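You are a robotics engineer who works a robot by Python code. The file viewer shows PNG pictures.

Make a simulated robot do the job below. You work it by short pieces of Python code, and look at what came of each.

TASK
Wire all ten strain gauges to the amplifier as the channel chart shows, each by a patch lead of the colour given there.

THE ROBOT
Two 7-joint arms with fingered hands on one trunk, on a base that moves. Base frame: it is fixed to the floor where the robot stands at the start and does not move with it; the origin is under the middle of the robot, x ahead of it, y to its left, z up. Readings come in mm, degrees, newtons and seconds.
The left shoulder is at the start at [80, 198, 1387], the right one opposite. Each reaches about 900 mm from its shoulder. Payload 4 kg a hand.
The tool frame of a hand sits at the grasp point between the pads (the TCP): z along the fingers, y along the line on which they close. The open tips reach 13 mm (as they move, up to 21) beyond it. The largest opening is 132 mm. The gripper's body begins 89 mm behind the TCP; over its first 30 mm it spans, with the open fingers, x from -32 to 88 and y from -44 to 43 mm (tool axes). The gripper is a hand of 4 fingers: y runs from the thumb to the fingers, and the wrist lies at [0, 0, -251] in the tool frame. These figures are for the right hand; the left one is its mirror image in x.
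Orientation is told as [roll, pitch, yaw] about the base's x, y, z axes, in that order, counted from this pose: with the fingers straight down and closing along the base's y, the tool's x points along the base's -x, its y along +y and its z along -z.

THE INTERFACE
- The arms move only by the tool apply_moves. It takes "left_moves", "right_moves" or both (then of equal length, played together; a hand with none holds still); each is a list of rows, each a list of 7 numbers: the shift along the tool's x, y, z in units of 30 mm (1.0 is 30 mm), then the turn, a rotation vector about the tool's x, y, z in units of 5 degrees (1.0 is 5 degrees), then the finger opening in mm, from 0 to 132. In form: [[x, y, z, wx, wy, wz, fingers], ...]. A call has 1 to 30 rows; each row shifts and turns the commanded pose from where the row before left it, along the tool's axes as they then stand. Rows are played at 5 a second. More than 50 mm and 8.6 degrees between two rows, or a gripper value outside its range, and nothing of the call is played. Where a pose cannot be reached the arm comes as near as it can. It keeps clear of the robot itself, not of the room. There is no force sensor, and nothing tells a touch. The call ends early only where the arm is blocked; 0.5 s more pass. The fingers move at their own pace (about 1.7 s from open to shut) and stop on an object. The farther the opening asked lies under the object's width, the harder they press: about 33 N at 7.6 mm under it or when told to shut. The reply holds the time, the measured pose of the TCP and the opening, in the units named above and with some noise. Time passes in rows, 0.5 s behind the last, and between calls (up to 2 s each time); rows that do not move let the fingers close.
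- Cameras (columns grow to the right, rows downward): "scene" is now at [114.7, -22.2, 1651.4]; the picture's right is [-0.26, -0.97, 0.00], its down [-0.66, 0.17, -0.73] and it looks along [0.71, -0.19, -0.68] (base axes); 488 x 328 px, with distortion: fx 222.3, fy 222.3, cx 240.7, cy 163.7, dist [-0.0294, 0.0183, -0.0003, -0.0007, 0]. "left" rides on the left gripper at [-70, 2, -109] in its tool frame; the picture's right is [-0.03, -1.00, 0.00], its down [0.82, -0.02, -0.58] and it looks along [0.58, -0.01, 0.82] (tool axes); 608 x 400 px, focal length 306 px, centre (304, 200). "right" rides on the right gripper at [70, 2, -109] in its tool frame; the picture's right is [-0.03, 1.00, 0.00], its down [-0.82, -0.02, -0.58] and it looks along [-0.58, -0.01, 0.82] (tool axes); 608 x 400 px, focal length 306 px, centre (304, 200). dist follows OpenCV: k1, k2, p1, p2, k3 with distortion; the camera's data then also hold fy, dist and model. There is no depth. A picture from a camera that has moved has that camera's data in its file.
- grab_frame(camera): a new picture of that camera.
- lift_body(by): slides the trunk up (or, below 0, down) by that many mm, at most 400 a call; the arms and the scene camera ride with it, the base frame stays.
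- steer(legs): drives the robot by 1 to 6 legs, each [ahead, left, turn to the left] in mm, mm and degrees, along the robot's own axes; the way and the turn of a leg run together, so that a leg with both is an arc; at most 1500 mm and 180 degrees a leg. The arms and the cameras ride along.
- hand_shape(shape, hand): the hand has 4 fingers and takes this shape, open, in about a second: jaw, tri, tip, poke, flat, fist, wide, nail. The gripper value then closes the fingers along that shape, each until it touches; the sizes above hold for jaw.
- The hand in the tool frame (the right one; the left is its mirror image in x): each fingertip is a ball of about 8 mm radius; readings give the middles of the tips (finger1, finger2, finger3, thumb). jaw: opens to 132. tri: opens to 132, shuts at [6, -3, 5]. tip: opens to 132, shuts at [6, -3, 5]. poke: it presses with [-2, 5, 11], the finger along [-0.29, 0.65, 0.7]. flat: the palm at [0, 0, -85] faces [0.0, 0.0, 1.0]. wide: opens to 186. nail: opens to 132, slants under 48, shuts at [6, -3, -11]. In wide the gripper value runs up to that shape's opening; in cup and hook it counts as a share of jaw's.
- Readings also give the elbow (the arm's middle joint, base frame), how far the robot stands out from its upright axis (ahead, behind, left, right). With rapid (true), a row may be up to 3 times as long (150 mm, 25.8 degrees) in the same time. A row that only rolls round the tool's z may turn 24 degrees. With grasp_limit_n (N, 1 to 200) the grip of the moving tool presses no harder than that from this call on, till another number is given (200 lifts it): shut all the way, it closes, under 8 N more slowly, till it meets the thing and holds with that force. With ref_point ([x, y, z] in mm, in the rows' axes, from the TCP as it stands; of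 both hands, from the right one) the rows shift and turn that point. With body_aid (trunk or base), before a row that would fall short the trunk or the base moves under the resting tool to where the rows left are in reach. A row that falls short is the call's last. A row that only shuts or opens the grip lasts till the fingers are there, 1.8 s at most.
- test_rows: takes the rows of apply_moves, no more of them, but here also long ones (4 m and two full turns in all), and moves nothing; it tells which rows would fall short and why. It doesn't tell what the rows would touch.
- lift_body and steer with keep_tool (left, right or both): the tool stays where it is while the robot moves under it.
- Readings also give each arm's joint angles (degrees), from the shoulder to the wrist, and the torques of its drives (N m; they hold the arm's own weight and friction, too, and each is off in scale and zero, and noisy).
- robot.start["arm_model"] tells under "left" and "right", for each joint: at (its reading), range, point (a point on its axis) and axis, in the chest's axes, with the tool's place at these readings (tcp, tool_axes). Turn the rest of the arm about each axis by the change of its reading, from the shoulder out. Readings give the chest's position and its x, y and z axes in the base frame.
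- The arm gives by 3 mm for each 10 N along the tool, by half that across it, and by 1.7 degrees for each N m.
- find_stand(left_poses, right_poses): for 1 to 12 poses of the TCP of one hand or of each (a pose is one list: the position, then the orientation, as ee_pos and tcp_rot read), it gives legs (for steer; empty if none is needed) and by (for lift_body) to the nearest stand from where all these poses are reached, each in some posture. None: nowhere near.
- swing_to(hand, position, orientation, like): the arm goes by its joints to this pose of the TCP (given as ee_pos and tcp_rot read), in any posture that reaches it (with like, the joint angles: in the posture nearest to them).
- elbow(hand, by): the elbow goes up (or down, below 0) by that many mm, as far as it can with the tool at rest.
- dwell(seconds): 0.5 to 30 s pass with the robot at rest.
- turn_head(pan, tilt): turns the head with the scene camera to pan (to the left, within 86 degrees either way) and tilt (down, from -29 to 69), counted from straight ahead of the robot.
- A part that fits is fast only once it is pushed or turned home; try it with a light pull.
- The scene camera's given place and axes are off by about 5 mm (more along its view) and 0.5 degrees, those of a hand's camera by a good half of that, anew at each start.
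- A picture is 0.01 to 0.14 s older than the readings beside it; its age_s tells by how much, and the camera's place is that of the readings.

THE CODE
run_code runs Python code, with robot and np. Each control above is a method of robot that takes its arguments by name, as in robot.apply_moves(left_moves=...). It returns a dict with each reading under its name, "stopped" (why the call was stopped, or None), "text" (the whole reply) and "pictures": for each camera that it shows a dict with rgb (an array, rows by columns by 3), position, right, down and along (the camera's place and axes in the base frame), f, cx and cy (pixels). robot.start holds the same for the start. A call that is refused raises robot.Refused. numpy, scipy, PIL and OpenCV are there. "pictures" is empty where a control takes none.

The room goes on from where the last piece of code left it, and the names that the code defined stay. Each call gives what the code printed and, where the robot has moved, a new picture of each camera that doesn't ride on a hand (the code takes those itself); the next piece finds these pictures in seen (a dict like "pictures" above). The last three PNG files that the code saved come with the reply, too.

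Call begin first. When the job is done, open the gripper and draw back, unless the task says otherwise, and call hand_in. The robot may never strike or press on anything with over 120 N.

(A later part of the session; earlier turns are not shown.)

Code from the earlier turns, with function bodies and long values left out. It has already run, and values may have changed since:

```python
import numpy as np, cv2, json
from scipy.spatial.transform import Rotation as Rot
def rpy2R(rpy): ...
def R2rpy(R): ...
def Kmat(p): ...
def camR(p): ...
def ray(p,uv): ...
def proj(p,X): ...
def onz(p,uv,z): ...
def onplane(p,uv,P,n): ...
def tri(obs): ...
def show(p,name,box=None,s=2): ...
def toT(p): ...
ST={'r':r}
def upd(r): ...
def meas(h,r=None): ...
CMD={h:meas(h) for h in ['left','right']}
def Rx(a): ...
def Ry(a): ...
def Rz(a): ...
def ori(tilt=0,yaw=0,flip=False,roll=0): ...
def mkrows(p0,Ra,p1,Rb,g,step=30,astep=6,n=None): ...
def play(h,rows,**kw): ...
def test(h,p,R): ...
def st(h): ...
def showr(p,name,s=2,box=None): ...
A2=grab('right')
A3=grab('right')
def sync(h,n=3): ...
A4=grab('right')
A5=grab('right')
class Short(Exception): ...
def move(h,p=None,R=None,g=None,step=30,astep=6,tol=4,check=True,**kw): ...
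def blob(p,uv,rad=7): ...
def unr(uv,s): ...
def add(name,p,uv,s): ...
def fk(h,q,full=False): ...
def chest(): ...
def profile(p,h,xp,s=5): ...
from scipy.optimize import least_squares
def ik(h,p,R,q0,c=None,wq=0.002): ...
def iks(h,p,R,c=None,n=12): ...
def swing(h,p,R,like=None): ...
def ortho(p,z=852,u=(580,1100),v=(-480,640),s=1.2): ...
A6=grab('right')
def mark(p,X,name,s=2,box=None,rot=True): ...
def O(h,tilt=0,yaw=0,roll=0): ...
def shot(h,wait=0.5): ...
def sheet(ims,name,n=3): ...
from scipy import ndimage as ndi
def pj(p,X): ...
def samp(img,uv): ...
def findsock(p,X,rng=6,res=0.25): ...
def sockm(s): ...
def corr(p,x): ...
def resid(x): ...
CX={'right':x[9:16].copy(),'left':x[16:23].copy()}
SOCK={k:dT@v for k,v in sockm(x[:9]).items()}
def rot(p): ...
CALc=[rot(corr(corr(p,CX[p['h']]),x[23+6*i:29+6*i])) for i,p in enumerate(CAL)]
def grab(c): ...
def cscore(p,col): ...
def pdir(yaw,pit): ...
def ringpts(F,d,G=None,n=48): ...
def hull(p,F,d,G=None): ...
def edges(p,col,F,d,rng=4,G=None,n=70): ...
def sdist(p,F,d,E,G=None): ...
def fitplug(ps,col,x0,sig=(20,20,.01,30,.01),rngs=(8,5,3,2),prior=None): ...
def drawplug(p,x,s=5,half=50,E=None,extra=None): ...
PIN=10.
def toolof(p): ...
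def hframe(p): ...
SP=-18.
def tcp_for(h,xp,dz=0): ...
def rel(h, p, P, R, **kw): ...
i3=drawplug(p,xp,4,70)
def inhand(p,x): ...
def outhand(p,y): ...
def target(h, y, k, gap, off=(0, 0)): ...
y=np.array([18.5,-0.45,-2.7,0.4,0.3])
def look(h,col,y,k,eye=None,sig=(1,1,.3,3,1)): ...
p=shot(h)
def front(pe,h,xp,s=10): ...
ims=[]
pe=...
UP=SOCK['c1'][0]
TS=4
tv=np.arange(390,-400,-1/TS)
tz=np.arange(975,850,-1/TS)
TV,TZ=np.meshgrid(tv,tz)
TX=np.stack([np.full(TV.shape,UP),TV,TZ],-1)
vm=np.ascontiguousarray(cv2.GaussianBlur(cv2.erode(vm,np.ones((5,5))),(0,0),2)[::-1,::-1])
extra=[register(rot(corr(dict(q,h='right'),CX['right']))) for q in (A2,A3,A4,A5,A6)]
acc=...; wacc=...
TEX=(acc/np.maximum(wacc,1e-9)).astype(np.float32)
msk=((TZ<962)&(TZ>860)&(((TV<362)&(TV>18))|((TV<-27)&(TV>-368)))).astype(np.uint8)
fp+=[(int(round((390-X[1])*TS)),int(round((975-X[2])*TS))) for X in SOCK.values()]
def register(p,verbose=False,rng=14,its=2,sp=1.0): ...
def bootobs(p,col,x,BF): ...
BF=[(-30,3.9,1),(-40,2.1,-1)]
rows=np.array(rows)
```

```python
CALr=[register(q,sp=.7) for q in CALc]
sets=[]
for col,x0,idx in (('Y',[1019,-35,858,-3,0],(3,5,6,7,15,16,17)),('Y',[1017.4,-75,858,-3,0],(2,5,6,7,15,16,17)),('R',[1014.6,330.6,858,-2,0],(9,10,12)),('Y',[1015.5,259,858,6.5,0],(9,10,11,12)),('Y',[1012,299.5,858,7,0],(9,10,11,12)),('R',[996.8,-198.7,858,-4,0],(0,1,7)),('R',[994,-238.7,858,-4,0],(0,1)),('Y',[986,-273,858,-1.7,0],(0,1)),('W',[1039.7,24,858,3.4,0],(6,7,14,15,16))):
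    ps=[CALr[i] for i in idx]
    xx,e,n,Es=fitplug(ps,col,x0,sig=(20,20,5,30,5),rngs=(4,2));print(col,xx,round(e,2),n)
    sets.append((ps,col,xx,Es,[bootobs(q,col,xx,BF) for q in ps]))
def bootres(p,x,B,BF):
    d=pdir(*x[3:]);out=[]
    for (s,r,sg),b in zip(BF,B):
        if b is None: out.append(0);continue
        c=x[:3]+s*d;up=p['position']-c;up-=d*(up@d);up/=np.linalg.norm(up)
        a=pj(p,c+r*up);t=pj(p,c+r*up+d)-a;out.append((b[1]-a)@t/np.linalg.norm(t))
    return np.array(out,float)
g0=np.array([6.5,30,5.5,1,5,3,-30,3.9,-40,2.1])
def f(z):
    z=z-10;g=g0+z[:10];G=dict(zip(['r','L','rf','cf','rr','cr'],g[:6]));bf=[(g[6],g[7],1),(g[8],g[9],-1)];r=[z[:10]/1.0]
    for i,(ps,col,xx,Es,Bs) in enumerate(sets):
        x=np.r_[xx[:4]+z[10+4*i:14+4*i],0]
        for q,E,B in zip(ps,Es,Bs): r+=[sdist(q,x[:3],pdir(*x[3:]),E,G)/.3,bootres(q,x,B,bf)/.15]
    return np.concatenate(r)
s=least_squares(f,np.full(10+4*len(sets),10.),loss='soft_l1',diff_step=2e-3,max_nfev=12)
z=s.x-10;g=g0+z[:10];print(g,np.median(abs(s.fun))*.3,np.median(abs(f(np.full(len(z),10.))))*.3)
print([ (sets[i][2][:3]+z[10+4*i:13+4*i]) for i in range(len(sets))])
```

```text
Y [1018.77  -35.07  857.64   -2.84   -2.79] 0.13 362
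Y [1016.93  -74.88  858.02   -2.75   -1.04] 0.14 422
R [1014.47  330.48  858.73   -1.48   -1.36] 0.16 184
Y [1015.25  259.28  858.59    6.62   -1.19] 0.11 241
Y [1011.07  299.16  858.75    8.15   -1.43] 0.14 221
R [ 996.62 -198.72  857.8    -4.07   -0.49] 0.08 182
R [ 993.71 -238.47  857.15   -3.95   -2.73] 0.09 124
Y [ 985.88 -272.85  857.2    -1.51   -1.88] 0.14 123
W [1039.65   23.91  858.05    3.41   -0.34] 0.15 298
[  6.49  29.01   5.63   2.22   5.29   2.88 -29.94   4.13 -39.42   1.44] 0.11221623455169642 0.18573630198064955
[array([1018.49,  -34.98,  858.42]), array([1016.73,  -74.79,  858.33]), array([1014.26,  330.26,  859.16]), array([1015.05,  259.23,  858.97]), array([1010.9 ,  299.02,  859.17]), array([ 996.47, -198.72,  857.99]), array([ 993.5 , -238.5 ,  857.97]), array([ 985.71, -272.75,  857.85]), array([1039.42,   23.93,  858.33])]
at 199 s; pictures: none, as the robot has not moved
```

```python
PG=dict(zip(['r','L','rf','cf','rr','cr'],g[:6]));BF=[(g[6],g[7],1),(g[8],g[9],-1)]
def zp(v): return 858.35+0.0016*v
def fitplug(ps,col,x0,sig=(20,20,.01,30,.01),rngs=(8,5,3,2),prior=None,start=None):
    x0=np.array(x0,float);x=x0.copy() if start is None else np.array(start,float)
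    for it,rng in enumerate(rngs):
        Es=[edges(p,col,x[:3],pdir(*x[3:]),rng) for p in ps]
        Bs=[bootobs(p,col,x,BF) if rng<=3 else [None,None] for p in ps]
        if sum(map(len,Es))<8: return x,9.,0,Es
        def f(y):
            y=y+x-10
            return np.r_[np.concatenate([sdist(p,y[:3],pdir(*y[3:]),E) for p,E in zip(ps,Es)])/.35,np.concatenate([bootres(p,y,B,BF) for p,B in zip(ps,Bs)])/.2,(y-x0)/sig,prior(y) if prior else []]
        s=least_squares(f,np.full(5,10.),loss='cauchy' if rng<=3 else 'soft_l1',diff_step=2e-3);x=s.x+x-10
    n=sum(map(len,Es))
    return x,float(np.median(np.abs(s.fun[:n]))*.35),n,Es
def search(p,col,x0,du=14,dyaw=20):
    # coarse search for a lying plug near x0
    c=cscore(p,col);best=None
    S,T=np.meshgrid(np.arange(-34,6,1.5),np.arange(-9.5,9.6,1.));ins=(abs(T)<6.5)&(S<1)&(S>-29)
    W=np.where(ins,1/ins.sum(),-1/(~ins).sum())
    for ya in x0[3]+np.arange(-dyaw,dyaw+1,5):
        d=pdir(ya,0);e=np.array([-d[1],d[0],0]);m0=np.array(x0[:3])-15*pdir(x0[3],0)+15*d
        B=m0+S[...,None]*d+T[...,None]*e
        for a in np.arange(-du,du+1,2):
            for b in np.arange(-du,du+1,2):
                sc=(samp(c,pj(p,B+[a,b,0]))*W).sum()
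                if best is None or sc>best[0]: best=(sc,np.r_[m0+[a,b,0],ya,0])
    return best[1]
SHP={'left':'nail','right':'jaw'}
def shape(h,s,g=22):
    if SHP[h]!=s: upd(robot.hand_shape(shape=s,hand=h));SHP[h]=s
    move(h,g=g)
def foff(h): return np.array([18,0,-5. if SHP[h]=='jaw' else 11.])
def hframe(p):
    P,R=toolof(p);H=R@O(p['h']).T
    return P+H@foff(p['h']),H
def target(h,y,k,gap,off=(0,0),roll=0):
    H=Rx(roll)@(Rz(y[3])@Ry(-y[4])).T
    tip=SOCK[k]+[-gap,off[0],off[1]]
    o=tip-H@(y[:3]+PIN*pdir(*y[3:]))
    return o-H@foff(h),H@O(h)
def tcp_for(h,xp,dz=0,sp=None):
    d=pdir(xp[3],0);return np.r_[(xp[:3]+((sp or SP)-18)*d)[:2],zp(xp[1])+2.8-foff(h)[2]+dz],O(h,0,xp[3])
def hover(h,col,x0,hz=40):
    x0=np.array([x0[0],x0[1],zp(x0[1]),x0[2],0.])
    P,R=tcp_for(h,x0,hz);c=CMD[h][0]
    if np.linalg.norm((c-P)[:2])>30: move(h,np.r_[P[:2],max(c[2],P[2]+30)],R)
    move(h,P,R,step=15)
    p=register(shot(h));xp,e,n,Es=fitplug([p],col,search(p,col,x0),rngs=(5,3,2));print('hover',xp,round(e,2),n,p['nreg'])
    return p,xp,e,n
def descend(h,col,p,xp,press=2.5,sp=None):
    rel(h,p,*tcp_for(h,xp,16,sp),step=10)
    p=register(shot(h));xp,e,n,Es=fitplug([p],col,xp,rngs=(5,3,2));print('low',xp,round(e,2),n,p['nreg'])
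    if e>.4 or n<35: raise Short('bad fit')
    rel(h,p,*tcp_for(h,xp,-press,sp),step=5,tol=6)
    p=register(shot(h));xp,e,n,Es=fitplug([p],col,xp,rngs=(5,3,2));print('down',xp,round(e,2),n,p['nreg'],'inhand',inhand(p,xp))
    return p,xp
def held(h,col,y,p=None,sig=(3,3,3,10,15)):
    p=p or register(shot(h))
    xp,e,n,Es=fitplug([p],col,outhand(p,y),sig=sig,rngs=(4,3,2));y=inhand(p,xp)
    print('held',y,round(e,2),n,np.array(ST['r'][h+'_fingertips'])[:,1:].ravel())
    return p,xp,y,e,n
h='left';shape(h,'jaw')
p,xp,e,n=hover(h,'Y',[975,-60,-35]);i1=drawplug(p,xp,4,70)
p,xp=descend(h,'Y',p,xp,3.5);i2=drawplug(p,xp,4,70);st(h);print(ST['r']['left_fingertips'])
y0=inhand(p,xp)
move(h,g=0,grasp_limit_n=25)
p,xp,y,e,n=held(h,'Y',y0);i3=drawplug(p,xp,4,70)
move(h,CMD[h][0]+[0,0,25],step=5)
p,xp,y,e,n=held(h,'Y',y);i4=drawplug(p,xp,4,70)
sheet([i1,i2,i3,i4],'a',2)
```

```text
hover [974.   -62.5  858.25 -37.38  -0.  ] 0.07 60 46
low [974.06 -62.59 858.25 -37.33  -0.  ] 0.11 60 34
down [974.14 -62.64 858.25 -37.54  -0.  ] 0.08 59 22 inhand [18.13 -0.04 -0.7  -0.25  0.1 ]
left p [945.54 -41.32 864.5 ] err [-0.77 -0.1   3.  ] aerr [-0.24  0.01 -0.14] w 23.0 q [-28.5, 19.0, 40.4, 27.3, 33.0, -104.9, -66.3]
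[[-18.2, 19.2, 5.5], [18.3, 19.0, 4.9], [18.3, -18.6, 5.1], [-18.2, -18.2, 5.6]]
t: 212.6
left_ee_pos: [896.7, -302.4, 865.3]
left_tcp_rot: [0.0, -0.2, 126.7]
left_gripper_width: 0.0
left_shape: jaw
left_fingertips: [[-18.2, 7.5, 6.4], [17.7, 10.9, 3.8], [17.9, -10.9, 5.4], [-18.0, -6.8, 5.9]]
left_joint angles: [-28.5, 19.2, 40.4, 27.2, 33.1, -105.1, -66.2]
left_joint torques: [-0.52, 13.82, 12.44, 4.5, 0.09, 0.26, -0.2]
left_elbow: [679.6, -90.5, 1170.9]
right_ee_pos: [810.8
left p [945.38 -42.2  865.3 ] err [-0.94 -0.98  3.8 ] aerr [-0.1   0.03 -0.04] w 0.0 q [-28.5, 19.2, 40.4, 27.2, 33.1, -105.1, -66.2]
Traceback (most recent call last):
  File "code37", line 67, in <module>
    move(h,g=0,grasp_limit_n=25)
    ~~~~^^^^^^^^^^^^^^^^^^^^^^^^
  File "code9", line 15, in move
    print(ST['r']['text'][:400]); st(h); raise Short('off by %.1f'%e)
                                         ^^^^^^^^^^^^^^^^^^^^^^^^^^^^
Short: off by 4.0
at 213 s; pictures: scene
```

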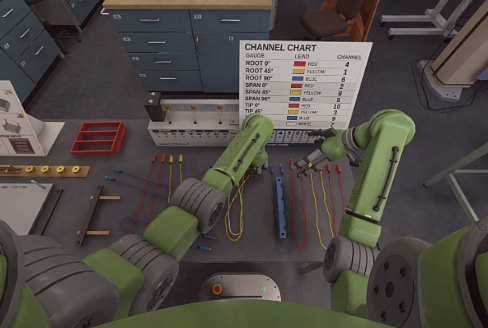

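```python
p,xp,y,e,n=held(h,'Y',y0);i3=drawplug(p,xp,4,70)
move(h,CMD[h][0]+[0,0,25],step=5)
p,xp,y,e,n=held(h,'Y',y);i4=drawplug(p,xp,4,70)
sheet([i1,i2,i3,i4],'a',2)
```

```text
held [16.36 -0.24 -0.21  0.12 -1.27] 0.12 39 [  4.2   3.9  10.9   3.8 -10.9   5.4  -3.3   4.3]
held [17.37 -0.23 -0.92  0.07  1.55] 0.14 41 [  3.1   4.7   9.9   3.5 -10.9   5.4  -3.3   4.3]
at 215 s; pictures: scene, a.png
```

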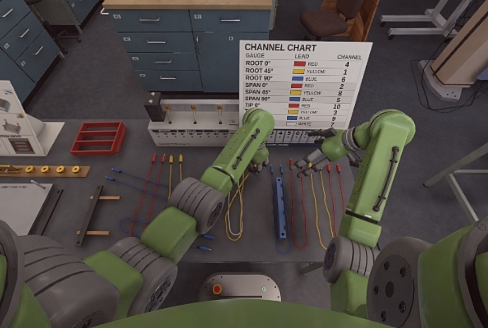

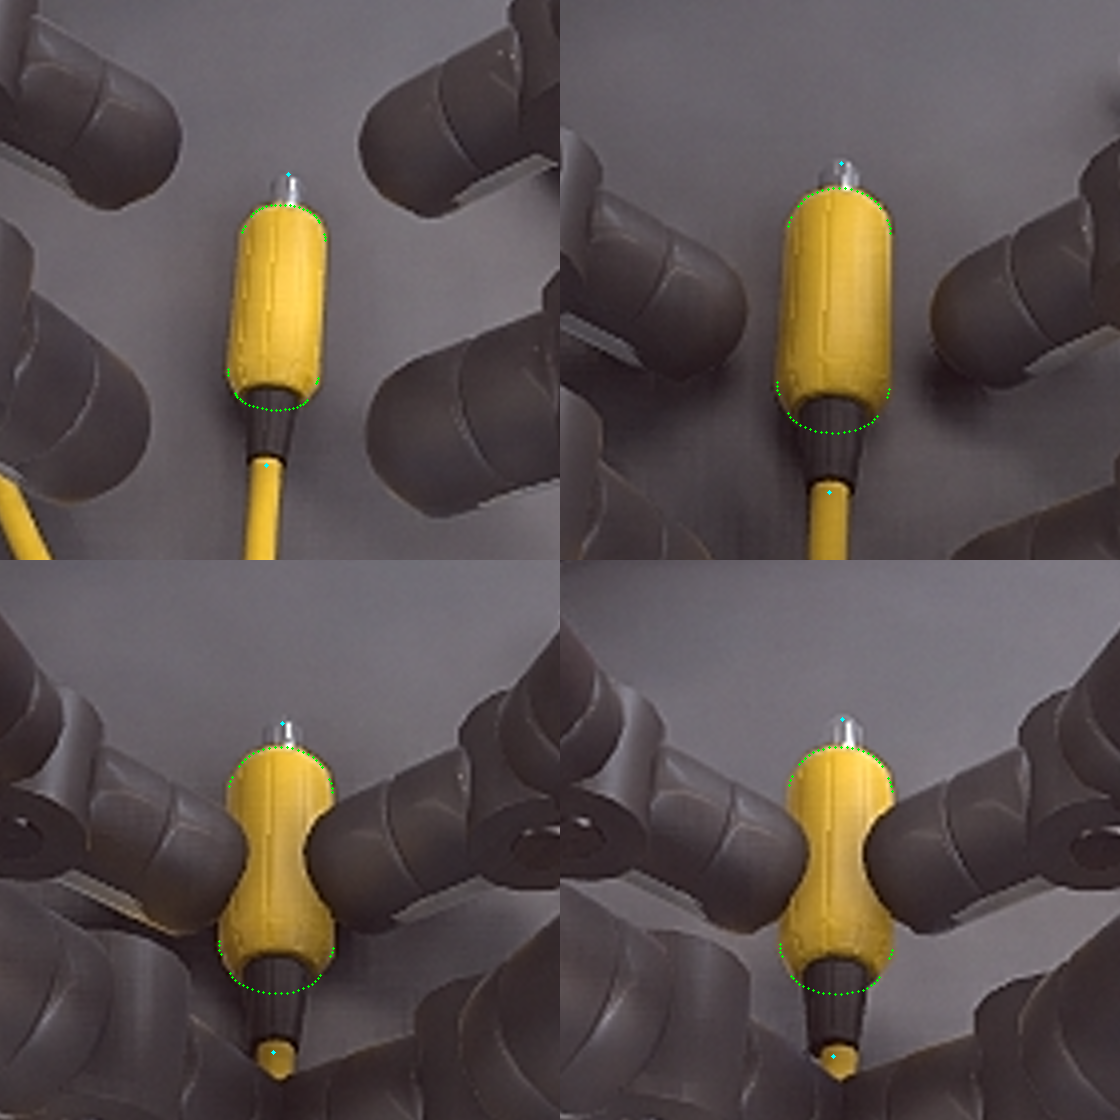

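```python
y=np.array([18.1,-0.23,-1.6,0.1,1.5])
move(h,[960,0,935],O(h,0,-10),step=20)
move(h,*target(h,y,'g8',22),step=15)
move('right',[940,-100,1000],O('right',35,75))
move('right',[975,-25,935],O('right',42,85),g=110);st('right')
def look(h,col,y,k,eye=None,sig=(1,1,1,3,3)):
    p=register(shot(h));ps=[p]
    if eye: ps.append(register(shot(eye,0)))
    xp,e,n,Es=fitplug(ps,col,outhand(p,y),sig=sig,rngs=(4,3,2))
    t=xp[:3]+PIN*pdir(*xp[3:])-SOCK[k]
    print('tip',t,'ang',xp[3:],'inhand',inhand(p,xp),'e %.2f n %d'%(e,n),[q['nreg'] for q in ps],'hand',hframe(p)[0]-SOCK[k],'cmd',CMD[h][0])
    return ps,xp,t
ps,xp,t=look(h,'Y',y,'g8','right',sig=(3,3,3,10,10))
held(h,'Y',y,ps[0])
sheet([drawplug(q,xp,7,50,extra=SOCK['g8']) for q in ps],'a',2)
```

```text
right p [976.35 -24.74 933.2 ] err [ 1.35  0.26 -1.8 ] aerr [0.13 0.29 0.25] w 102.1 q [0.5, 6.5, 38.8, 51.1, 78.3, -111.6, -135.6]
tip [-23.85   0.76   0.21] ang [ 0.42 -0.51] inhand [18.06 -0.06 -2.12  0.45  0.83] e 0.15 n 78 [37, 13] hand [-51.86   0.75   2.85] cmd [999.78 105.45 928.74]
held [17.33 -0.09 -1.41  0.38  0.29] 0.08 38 [  3.1   4.7   9.9   3.5 -10.9   5.4  -3.3   4.3]
at 222 s; pictures: scene, a.png
```

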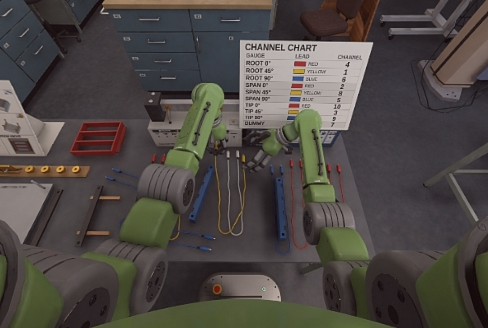

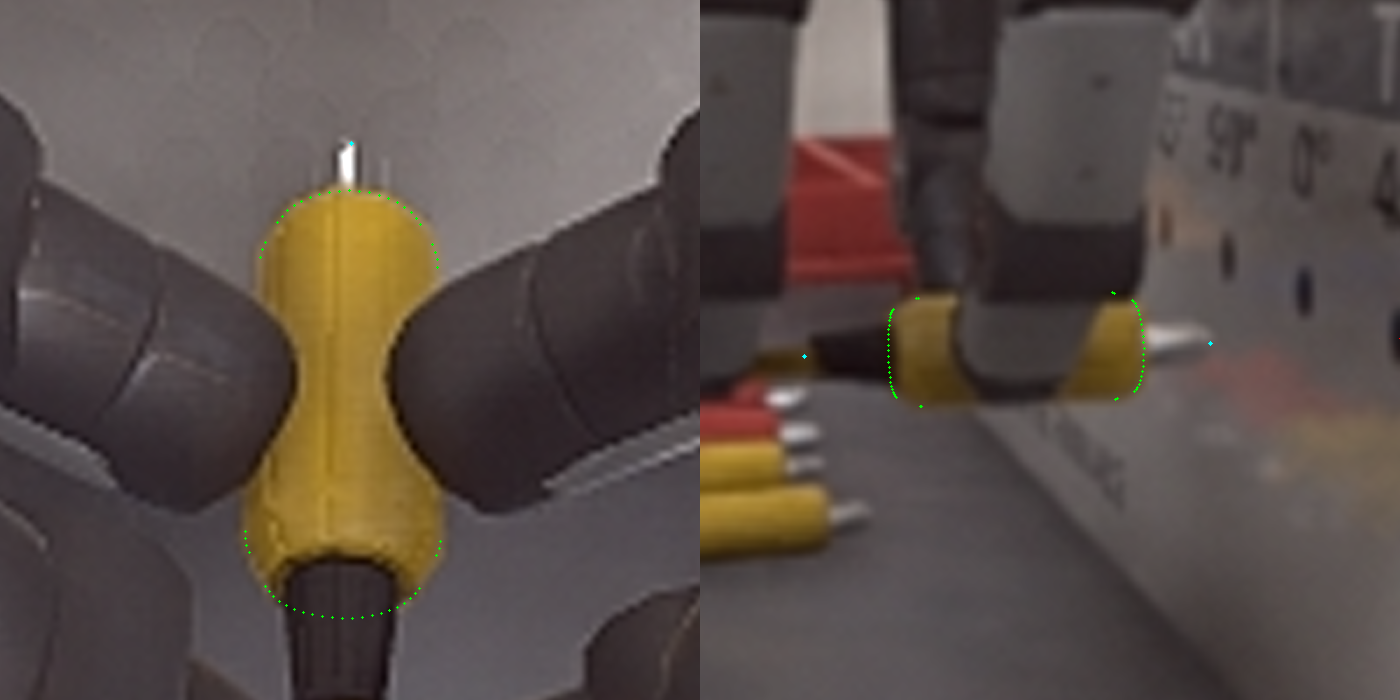

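```python
y=inhand(ps[0],xp)
rel(h,ps[0],*target(h,y,'g8',6),step=6)
ps,xp,t=look(h,'Y',y,'g8','right');y=inhand(ps[0],xp)
move(h,CMD[h][0]+[-2.5-t[0],-t[1],-t[2]])
ps,xp,t=look(h,'Y',y,'g8','right');y=inhand(ps[0],xp)
move(h,CMD[h][0]+[0,-t[1],-t[2]])
ims=[]
for i in range(7):
    move(h,CMD[h][0]+[1,0,0])
    ps,xp,t=look(h,'Y',y,'g8','right');y2=inhand(ps[0],xp)
    ims.append(np.vstack([drawplug(q,xp,4,45,extra=SOCK['g8']) for q in ps]))
    if abs(y2[2]-y[2])>.6 or abs(y2[0]-y[0])>1 or abs(y2[4]-y[4])>3: break
sheet(ims,'a',4)
```

```text
tip [-6.1  -0.2   0.33] ang [ 0.06 -0.04] inhand [18.1  -0.   -2.31  0.44  0.84] e 0.19 n 76 [32, 14] hand [-34.16  -0.08   2.93] cmd [1017.56  105.03  928.12]
tip [-2.54 -0.69 -0.17] ang [ 0.1  -0.12] inhand [18.01  0.   -2.23  0.47  0.78] e 0.19 n 75 [33, 13] hand [-30.51  -0.58   2.36] cmd [1021.16  105.23  927.79]
tip [-1.92 -0.28  0.29] ang [ 0.07 -0.02] inhand [18.02 -0.01 -2.24  0.47  0.75] e 0.18 n 74 [29, 13] hand [-29.9   -0.14   2.77] cmd [1022.16  105.92  927.96]
tip [-0.69  0.27 -0.22] ang [0.08 0.1 ] inhand [18.06 -0.01 -2.3   0.48  0.89] e 0.19 n 74 [31, 13] hand [-28.71   0.4    2.31] cmd [1023.16  105.92  927.96]
tip [ 0.05 -0.14  0.53] ang [0.23 1.18] inhand [18.07 -0.04 -2.06  0.61  1.99] e 0.22 n 74 [30, 13] hand [-27.98  -0.01   2.64] cmd [1024.16  105.92  927.96]
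tip [ 0.94 -0.18  0.68] ang [0.24 3.77] inhand [17.95  0.13 -1.58  0.62  4.55] e 0.19 n 74 [30, 13] hand [-26.97  -0.22   1.85] cmd [1025.16  105.92  927.96]
at 231 s; pictures: scene, a.png
```

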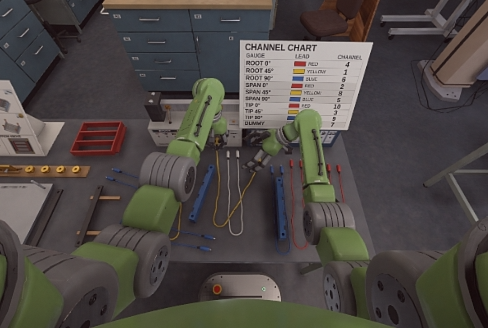

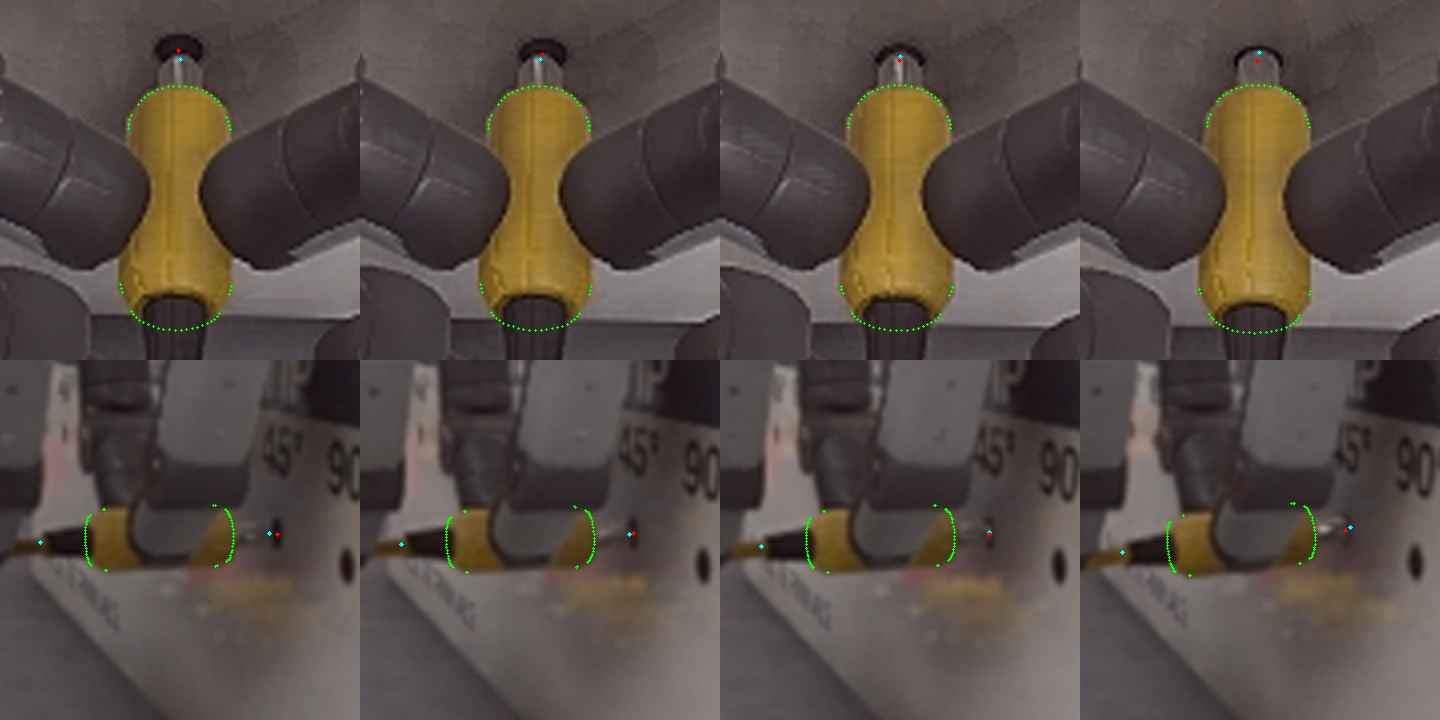

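```python
print(ST['r']['left_fingertips'],ST['r']['left_gripper_width'],ST['r']['left_joint torques'])
ps,xp,t=look(h,'Y',y2,'g8','right')
print(ST['r']['left_fingertips'])
def zoom(p,X,half=30,s=12):
    c=pj(p,X);x0,y0=int(c[0])-half,int(c[1])-half
    M=np.array([[-s,0,s*(x0+2*half)],[0,-s,s*(y0+2*half)]],float)
    a=cv2.warpAffine(p['rgb'],M,(2*half*s,2*half*s),flags=cv2.INTER_CUBIC)
    return (255*(a/255.)**0.7).astype(np.uint8)
sheet([zoom(q,xp[:3]) for q in ps],'a',2)
```

```text
[[-17.4, 4.0, 5.1], [17.8, 11.3, 4.9], [17.9, -10.9, 5.4], [-18.6, -3.5, 5.1]] 0.0 [-0.99, 17.26, 14.42, 5.9, 0.19, 0.35, -0.13]
tip [ 0.93 -0.17  0.72] ang [0.23 3.78] inhand [17.92  0.14 -1.58  0.62  4.51] e 0.19 n 73 [29, 13] hand [-26.95  -0.23   1.86] cmd [1025.16  105.92  927.96]
[[-17.4, 4.0, 5.1], [17.8, 11.3, 4.9], [17.9, -10.9, 5.4], [-18.6, -3.5, 5.1]]
at 231 s; pictures: scene, a.png
```

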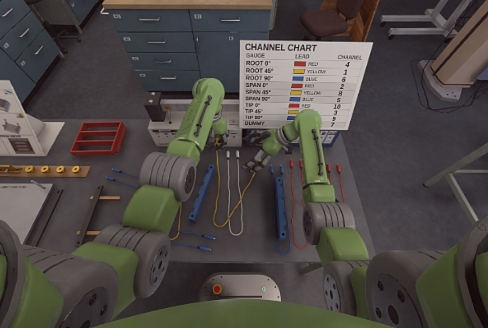

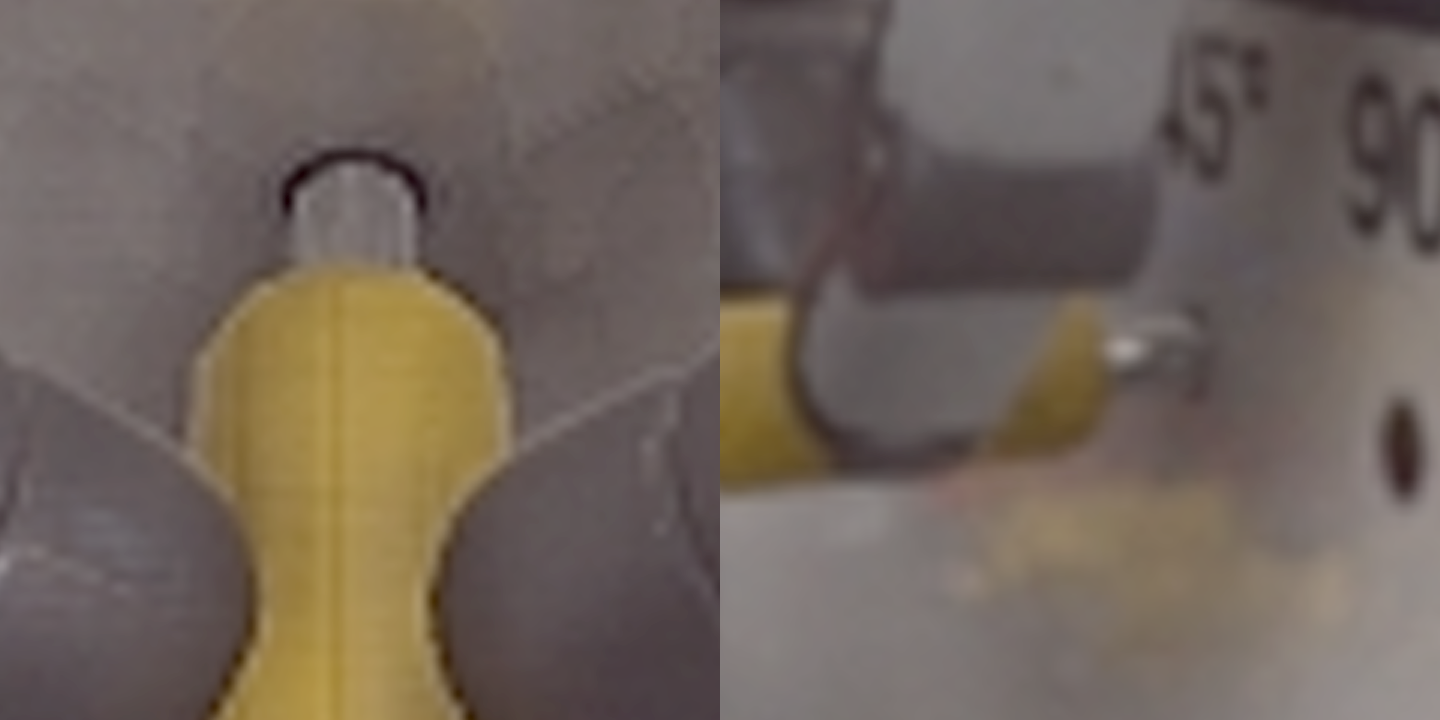

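```python
y=y2
move(h,CMD[h][0]+[0,0,1.0])
ps,xp,t=look(h,'Y',y,'g8','right');y=inhand(ps[0],xp)
def pz(y): return y[2]-y[0]*np.tan(np.radians(y[4]))
ims=[];yr=y.copy()
for i in range(6):
    move(h,CMD[h][0]+[1,0,0])
    ps,xp,t=look(h,'Y',y,'g8','right');y=inhand(ps[0],xp);print(pz(y),np.array(ST['r'][h+'_fingertips'])[:,1:].ravel())
    ims.append(np.vstack([drawplug(q,xp,4,45,extra=SOCK['g8']) for q in ps]))
    if pz(yr)-pz(y)>.6 or abs(yr[0]-y[0])>1 or abs(yr[4]-y[4])>3.5: break
sheet(ims,'a',3)
```

```text
tip [ 1.16 -0.12  0.67] ang [-0.51  2.8 ] inhand [17.96 -0.36 -2.62 -0.12  3.6 ] e 0.25 n 76 [29, 13] hand [-26.74   0.46   3.06] cmd [1025.16  105.92  928.96]
tip [ 1.21 -0.07  0.56] ang [0.05 2.49] inhand [17.92 -0.16 -2.74  0.43  3.34] e 0.24 n 77 [29, 13] hand [-26.65   0.21   3.13] cmd [1026.16  105.92  928.96]
-3.783724368657454 [  5.    3.9  11.2   5.1 -11.9   5.2  -3.5   5.1]
tip [ 3.15 -0.5   0.67] ang [0.03 2.55] inhand [17.92 -0.16 -2.74  0.43  3.34] e 9.00 n 0 [33, 13] hand [-24.72  -0.21   3.21] cmd [1027.16  105.92  928.96]
-3.783724368657472 [ 4.3  4.8  5.2  3.4 -4.5  2.6 -3.5  5.1]
tip [ 4.21 -0.05  0.88] ang [0.06 2.48] inhand [17.92 -0.16 -2.74  0.43  3.34] e 9.00 n 0 [31, 13] hand [-23.66   0.23   3.45] cmd [1028.16  105.92  928.96]
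-3.783724368657457 [ 4.3  4.8  5.   2.9 -4.5  2.6 -2.2  5.2]
tip [ 5.12 -0.64  0.19] ang [0.04 2.54] inhand [17.92 -0.16 -2.74  0.43  3.34] e 9.00 n 0 [34, 13] hand [-22.75  -0.35   2.73] cmd [1029.16  105.92  928.96]
-3.783724368657419 [ 4.3  4.8  5.   1.7 -4.5  2.6 -2.8  4.2]
tip [ 6.51 -0.19  0.82] ang [0.05 2.48] inhand [17.92 -0.16 -2.74  0.43  3.34] e 9.00 n 0 [33, 13] hand [-21.35   0.09   3.39] cmd [1030.16  105.92  928.96]
-3.783724368657376 [ 4.3  4.8  5.   1.7 -4.5  2.6 -2.8  4.2]
tip [ 7.23 -0.65  1.  ] ang [0.04 2.53] inhand [17.92 -0.16 -2.74  0.43  3.34] e 9.00 n 0 [32, 13] hand [-20.64  -0.37   3.55] cmd [1031.16  105.92  928.96]
-3.783724368657406 [ 4.3  4.8  5.   1.7 -4.5  2.6 -2.8  4.2]
at 239 s; pictures: scene, a.png
```

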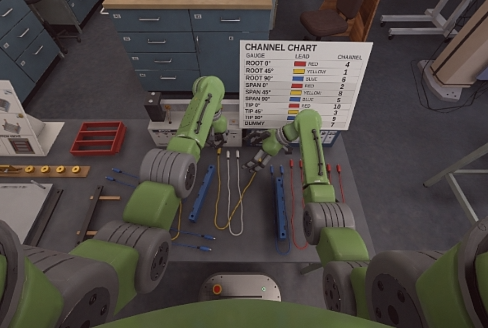

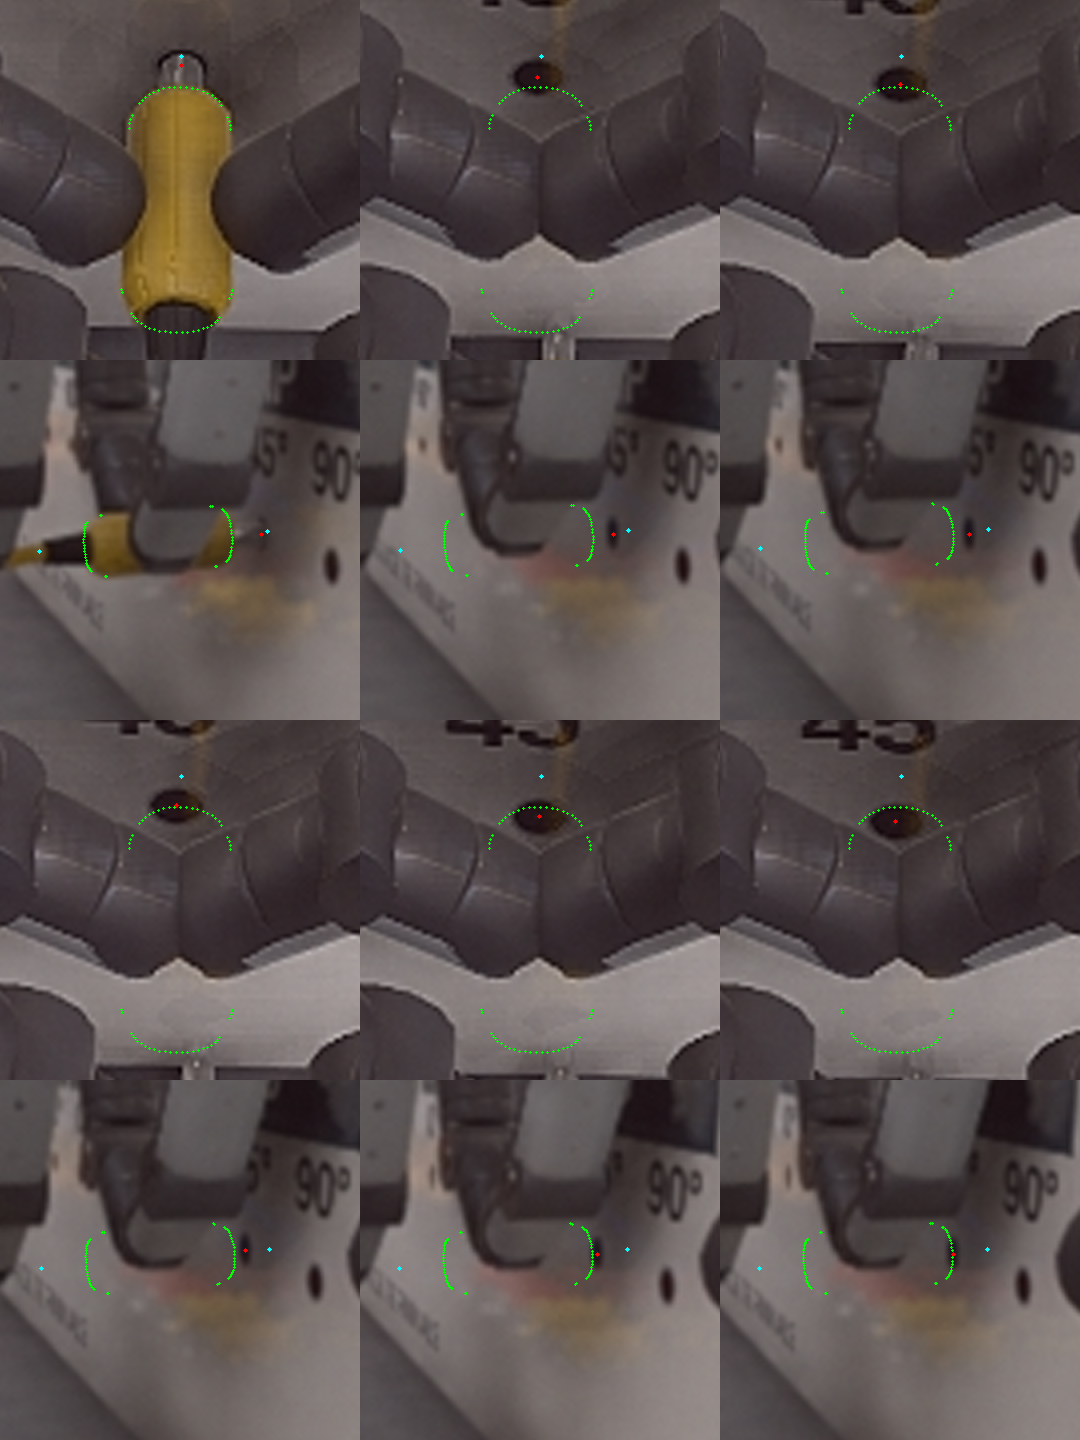

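```python
move(h,CMD[h][0]+[-40,0,15],step=10)
move('right',[930,-200,1020],O('right',35,60))
move(h,[960,100,960],O(h,0),g=24)
p=register(shot(h));showr(p,'a',2);show(ortho(p,858,(880,1070),(-40,220),4),'b',s=1)
```

```text
at 244 s; pictures: scene, a.png, b.png
```

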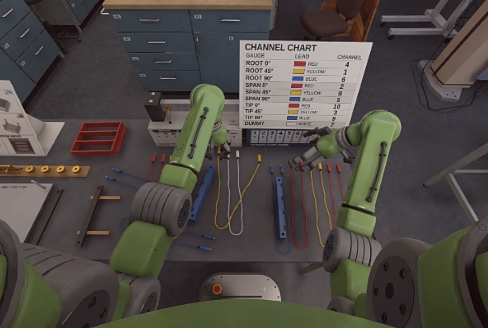

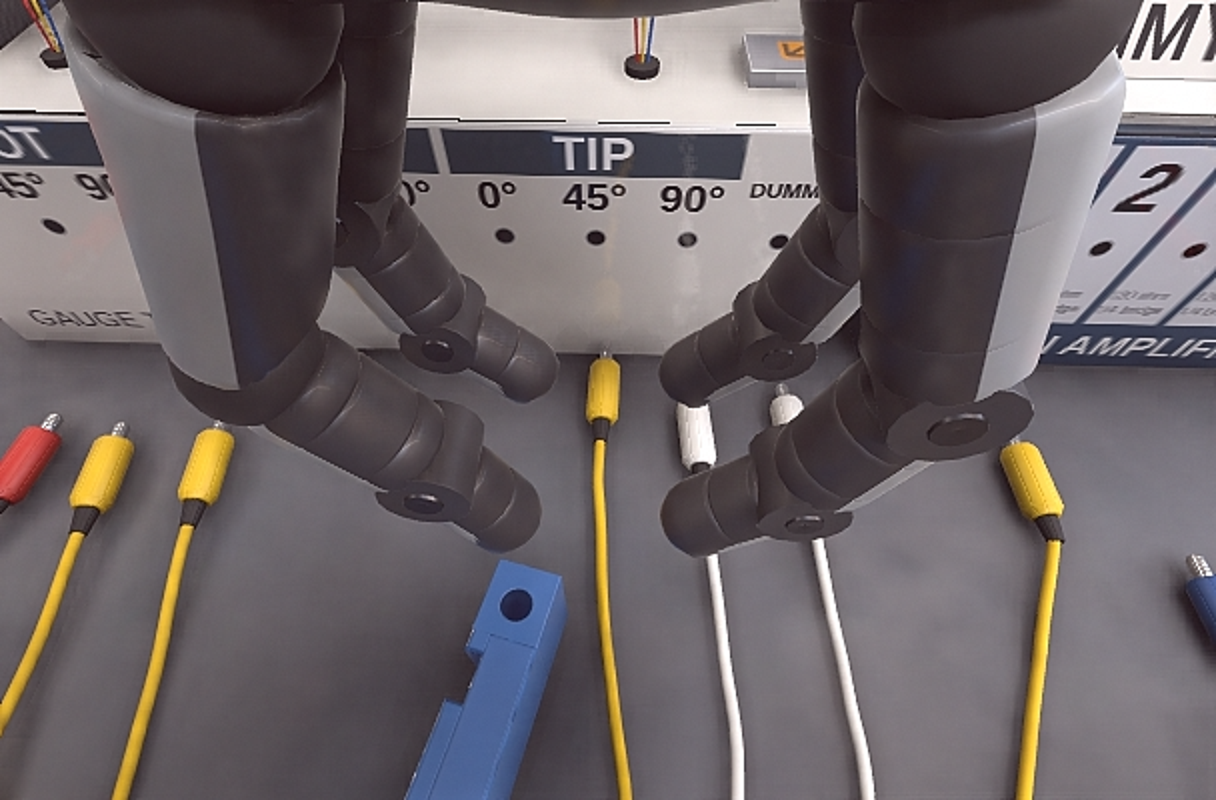

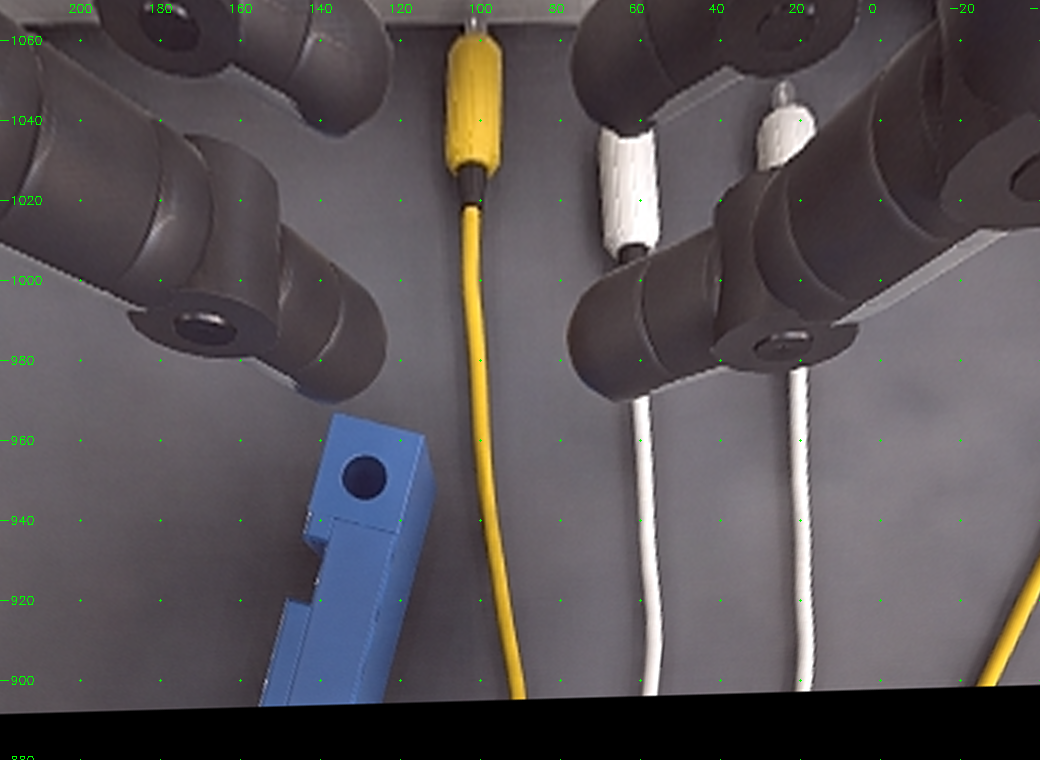

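```python
def tcp_for(h,xp,dz=0,sp=None,roll=0):
    H=Rz(xp[3])@Rx(roll);d=pdir(xp[3],0)
    c=np.r_[(xp[:3]+(sp or SP)*d)[:2],zp(xp[1])]
    o=c+H@[0,0,2.8+abs(roll)*0.21]+[0,0,dz]
    return o-H@foff(h),H@O(h)
def hover(h,col,x0,hz=40,roll=0,du=14):
    x0=np.array([x0[0],x0[1],zp(x0[1]),x0[2],0.])
    P,R=tcp_for(h,x0,hz,roll=roll);c=CMD[h][0]
    if np.linalg.norm((c-P)[:2])>30: move(h,np.r_[P[:2],max(c[2],P[2]+30)],R)
    move(h,P,R,step=15)
    p=register(shot(h));xp,e,n,Es=fitplug([p],col,search(p,col,x0,du),rngs=(5,3,2));print('hover',xp,round(e,2),n,p['nreg'])
    return p,xp,e,n
def descend(h,col,p,xp,press=2.5,sp=None,roll=0):
    rel(h,p,*tcp_for(h,xp,16,sp,roll),step=10)
    p=register(shot(h));xp,e,n,Es=fitplug([p],col,xp,rngs=(5,3,2));print('low',xp,round(e,2),n,p['nreg'])
    if e>.4 or n<35: raise Short('bad fit')
    rel(h,p,*tcp_for(h,xp,-press,sp,roll),step=5,tol=7)
    p=register(shot(h));xp,e,n,Es=fitplug([p],col,xp,rngs=(5,3,2));print('down',xp,round(e,2),n,p['nreg'],'inhand',inhand(p,xp))
    return p,xp
shape(h,'nail',22)
p,xp,e,n=hover(h,'Y',[1058,101,0],roll=-10);i1=drawplug(p,xp,4,70)
p,xp=descend(h,'Y',p,xp,2,roll=-10);i2=drawplug(p,xp,4,70);st(h);print(ST['r']['left_fingertips'])
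y0=inhand(p,xp)
move(h,g=0,grasp_limit_n=200,tol=7)
p,xp,y,e,n=held(h,'Y',y0);i3=drawplug(p,xp,4,70)
move(h,CMD[h][0]+[-10,0,20],step=5)
p,xp,y,e,n=held(h,'Y',y);i4=drawplug(p,xp,4,70)
sheet([i1,i2,i3,i4],'a',2);showr(p,'b',2)
```

```text
hover [1056.6   101.19  858.51   -1.48   -0.  ] 0.11 60 17
low [1056.59  101.14  858.51   -1.55   -0.  ] 0.13 59 4
down [1058.07  101.37  858.51   -1.47   -0.  ] 0.12 59 0 inhand [17.9   0.68 -3.33  0.39  0.08]
left p [1022.36  100.51  849.4 ] err [-0.16 -2.09 -0.78] aerr [-0.35  0.45 -0.03] w 21.1 q [-6.8, 28.5, 32.3, 19.9, 39.0, -95.9, -58.3]
[[-18.6, 18.7, -10.8], [18.4, 19.1, -10.9], [17.8, -18.4, -10.8], [-18.5, -19.0, -11.1]]
held [17.55 -0.68 -1.51 -0.42  3.67] 0.13 42 [  5.8 -10.2  12.3 -11.4 -11.7 -11.1  -7.   -9.1]
held [17.28 -0.59 -1.21 -0.43  3.57] 0.12 42 [  5.8 -10.2  12.3 -11.4 -11.7 -11.1  -7.   -9.1]
at 258 s; pictures: scene, a.png, b.png
```

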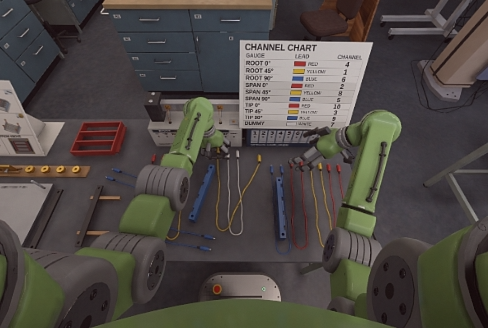

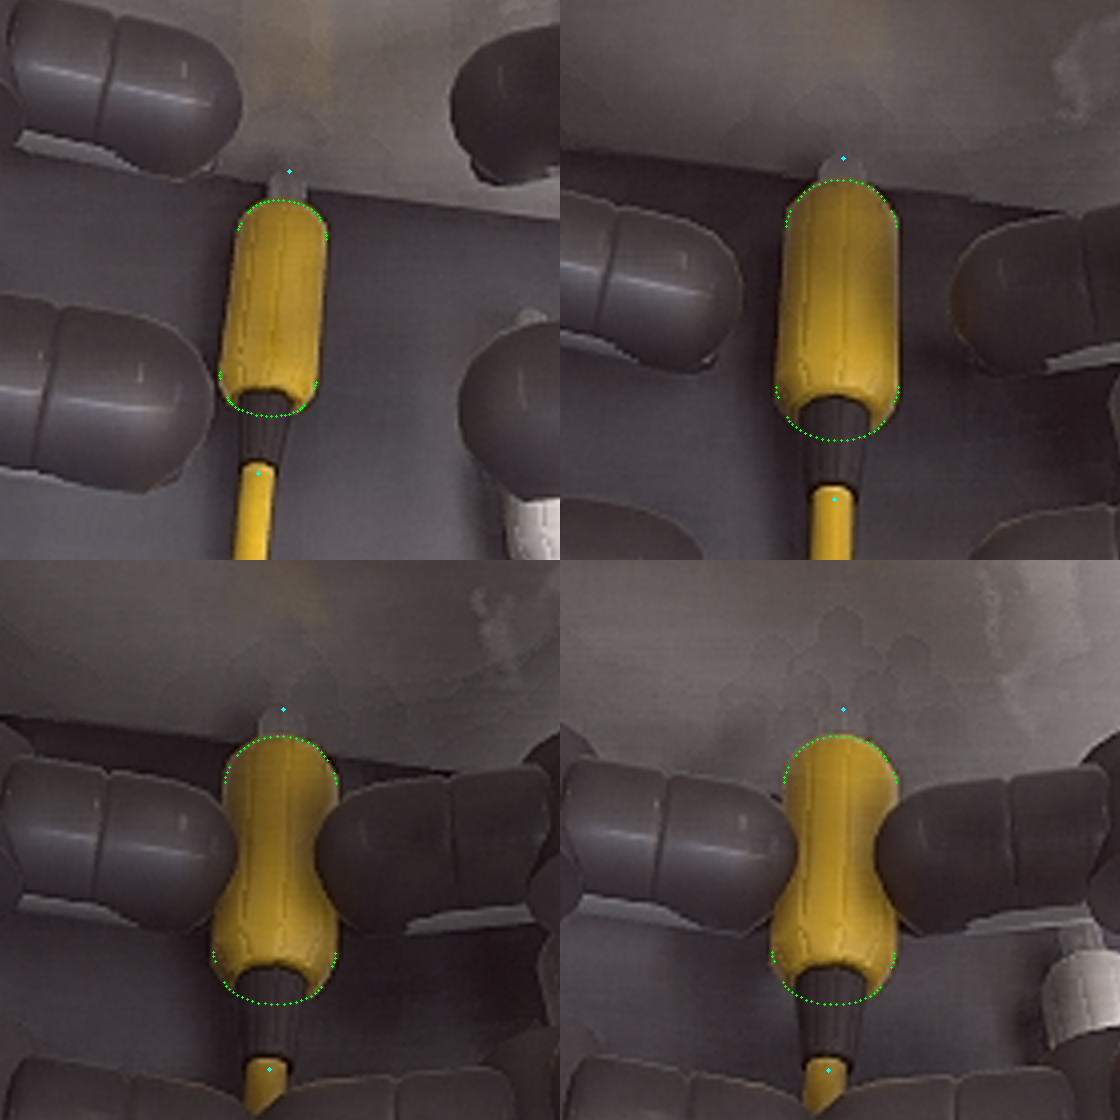

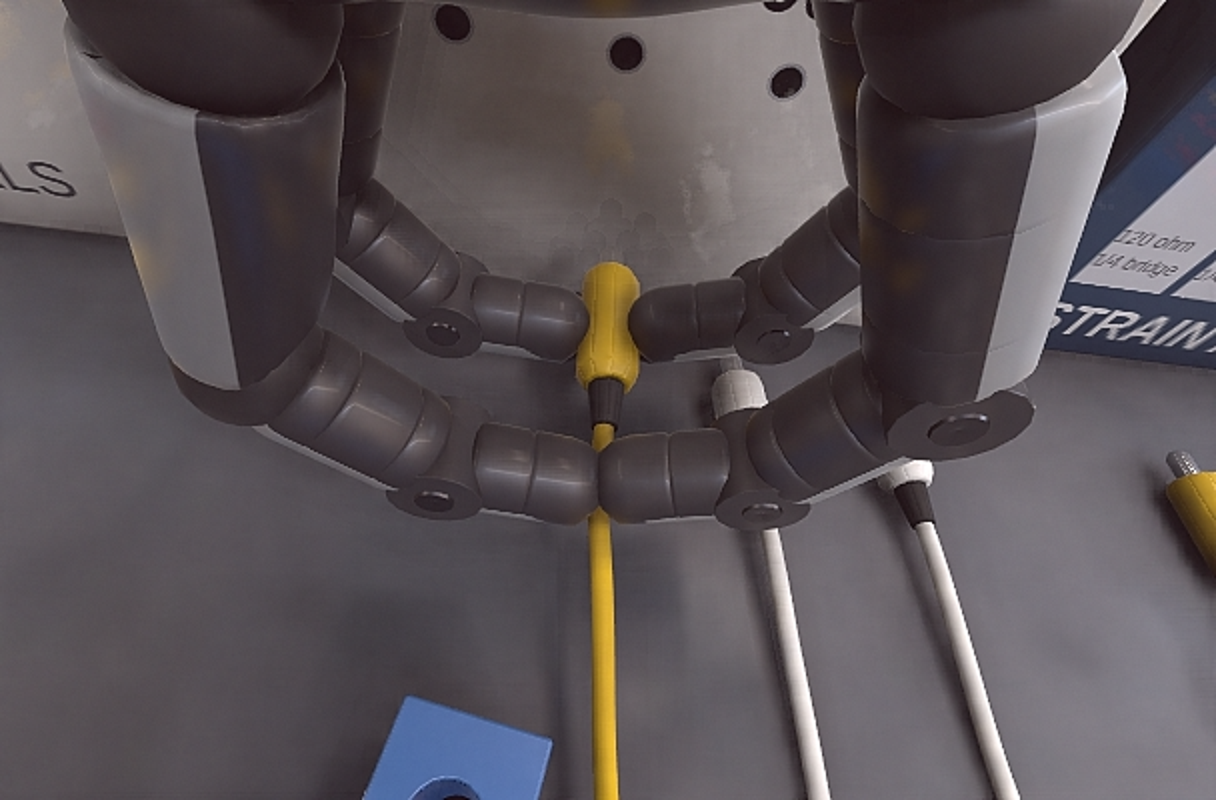

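```python
y=np.array([17.9,-0.6,-1.9,-0.4,3.5])
move(h,*target(h,y,'g8',22),step=10)
move('right',[940,-100,1000],O('right',35,75))
move('right',[975,-25,935],O('right',42,85))
ps,xp,t=look(h,'Y',y,'g8','right',sig=(3,3,3,10,10));y=inhand(ps[0],xp)
rel(h,ps[0],*target(h,y,'g8',6),step=6)
ps,xp,t=look(h,'Y',y,'g8','right');y=inhand(ps[0],xp)
move(h,CMD[h][0]+[-2-t[0],-t[1],-t[2]])
ps,xp,t=look(h,'Y',y,'g8','right');y=inhand(ps[0],xp)
sheet([drawplug(q,xp,7,50,extra=SOCK['g8']) for q in ps],'a',2)
```

```text
tip [-24.08  -0.9    0.87] ang [0.28 0.09] inhand [17.68 -0.41 -1.49 -0.24  3.57] e 0.12 n 60 [28, 14] hand [-51.64  -0.69   3.41] cmd [999.3  105.5  914.31]
tip [-6.71  0.68  0.04] ang [ 0.15 -0.35] inhand [17.53 -0.45 -1.44 -0.33  3.1 ] e 0.15 n 62 [28, 14] hand [-34.13   0.96   2.59] cmd [1017.37  106.63  913.52]
tip [-2.24 -0.56  1.  ] ang [ 0.21 -0.32] inhand [17.6  -0.42 -1.49 -0.28  3.1 ] e 0.14 n 62 [27, 13] hand [-29.73  -0.33   3.6 ] cmd [1022.08  105.95  913.48]
at 266 s; pictures: scene, a.png
```

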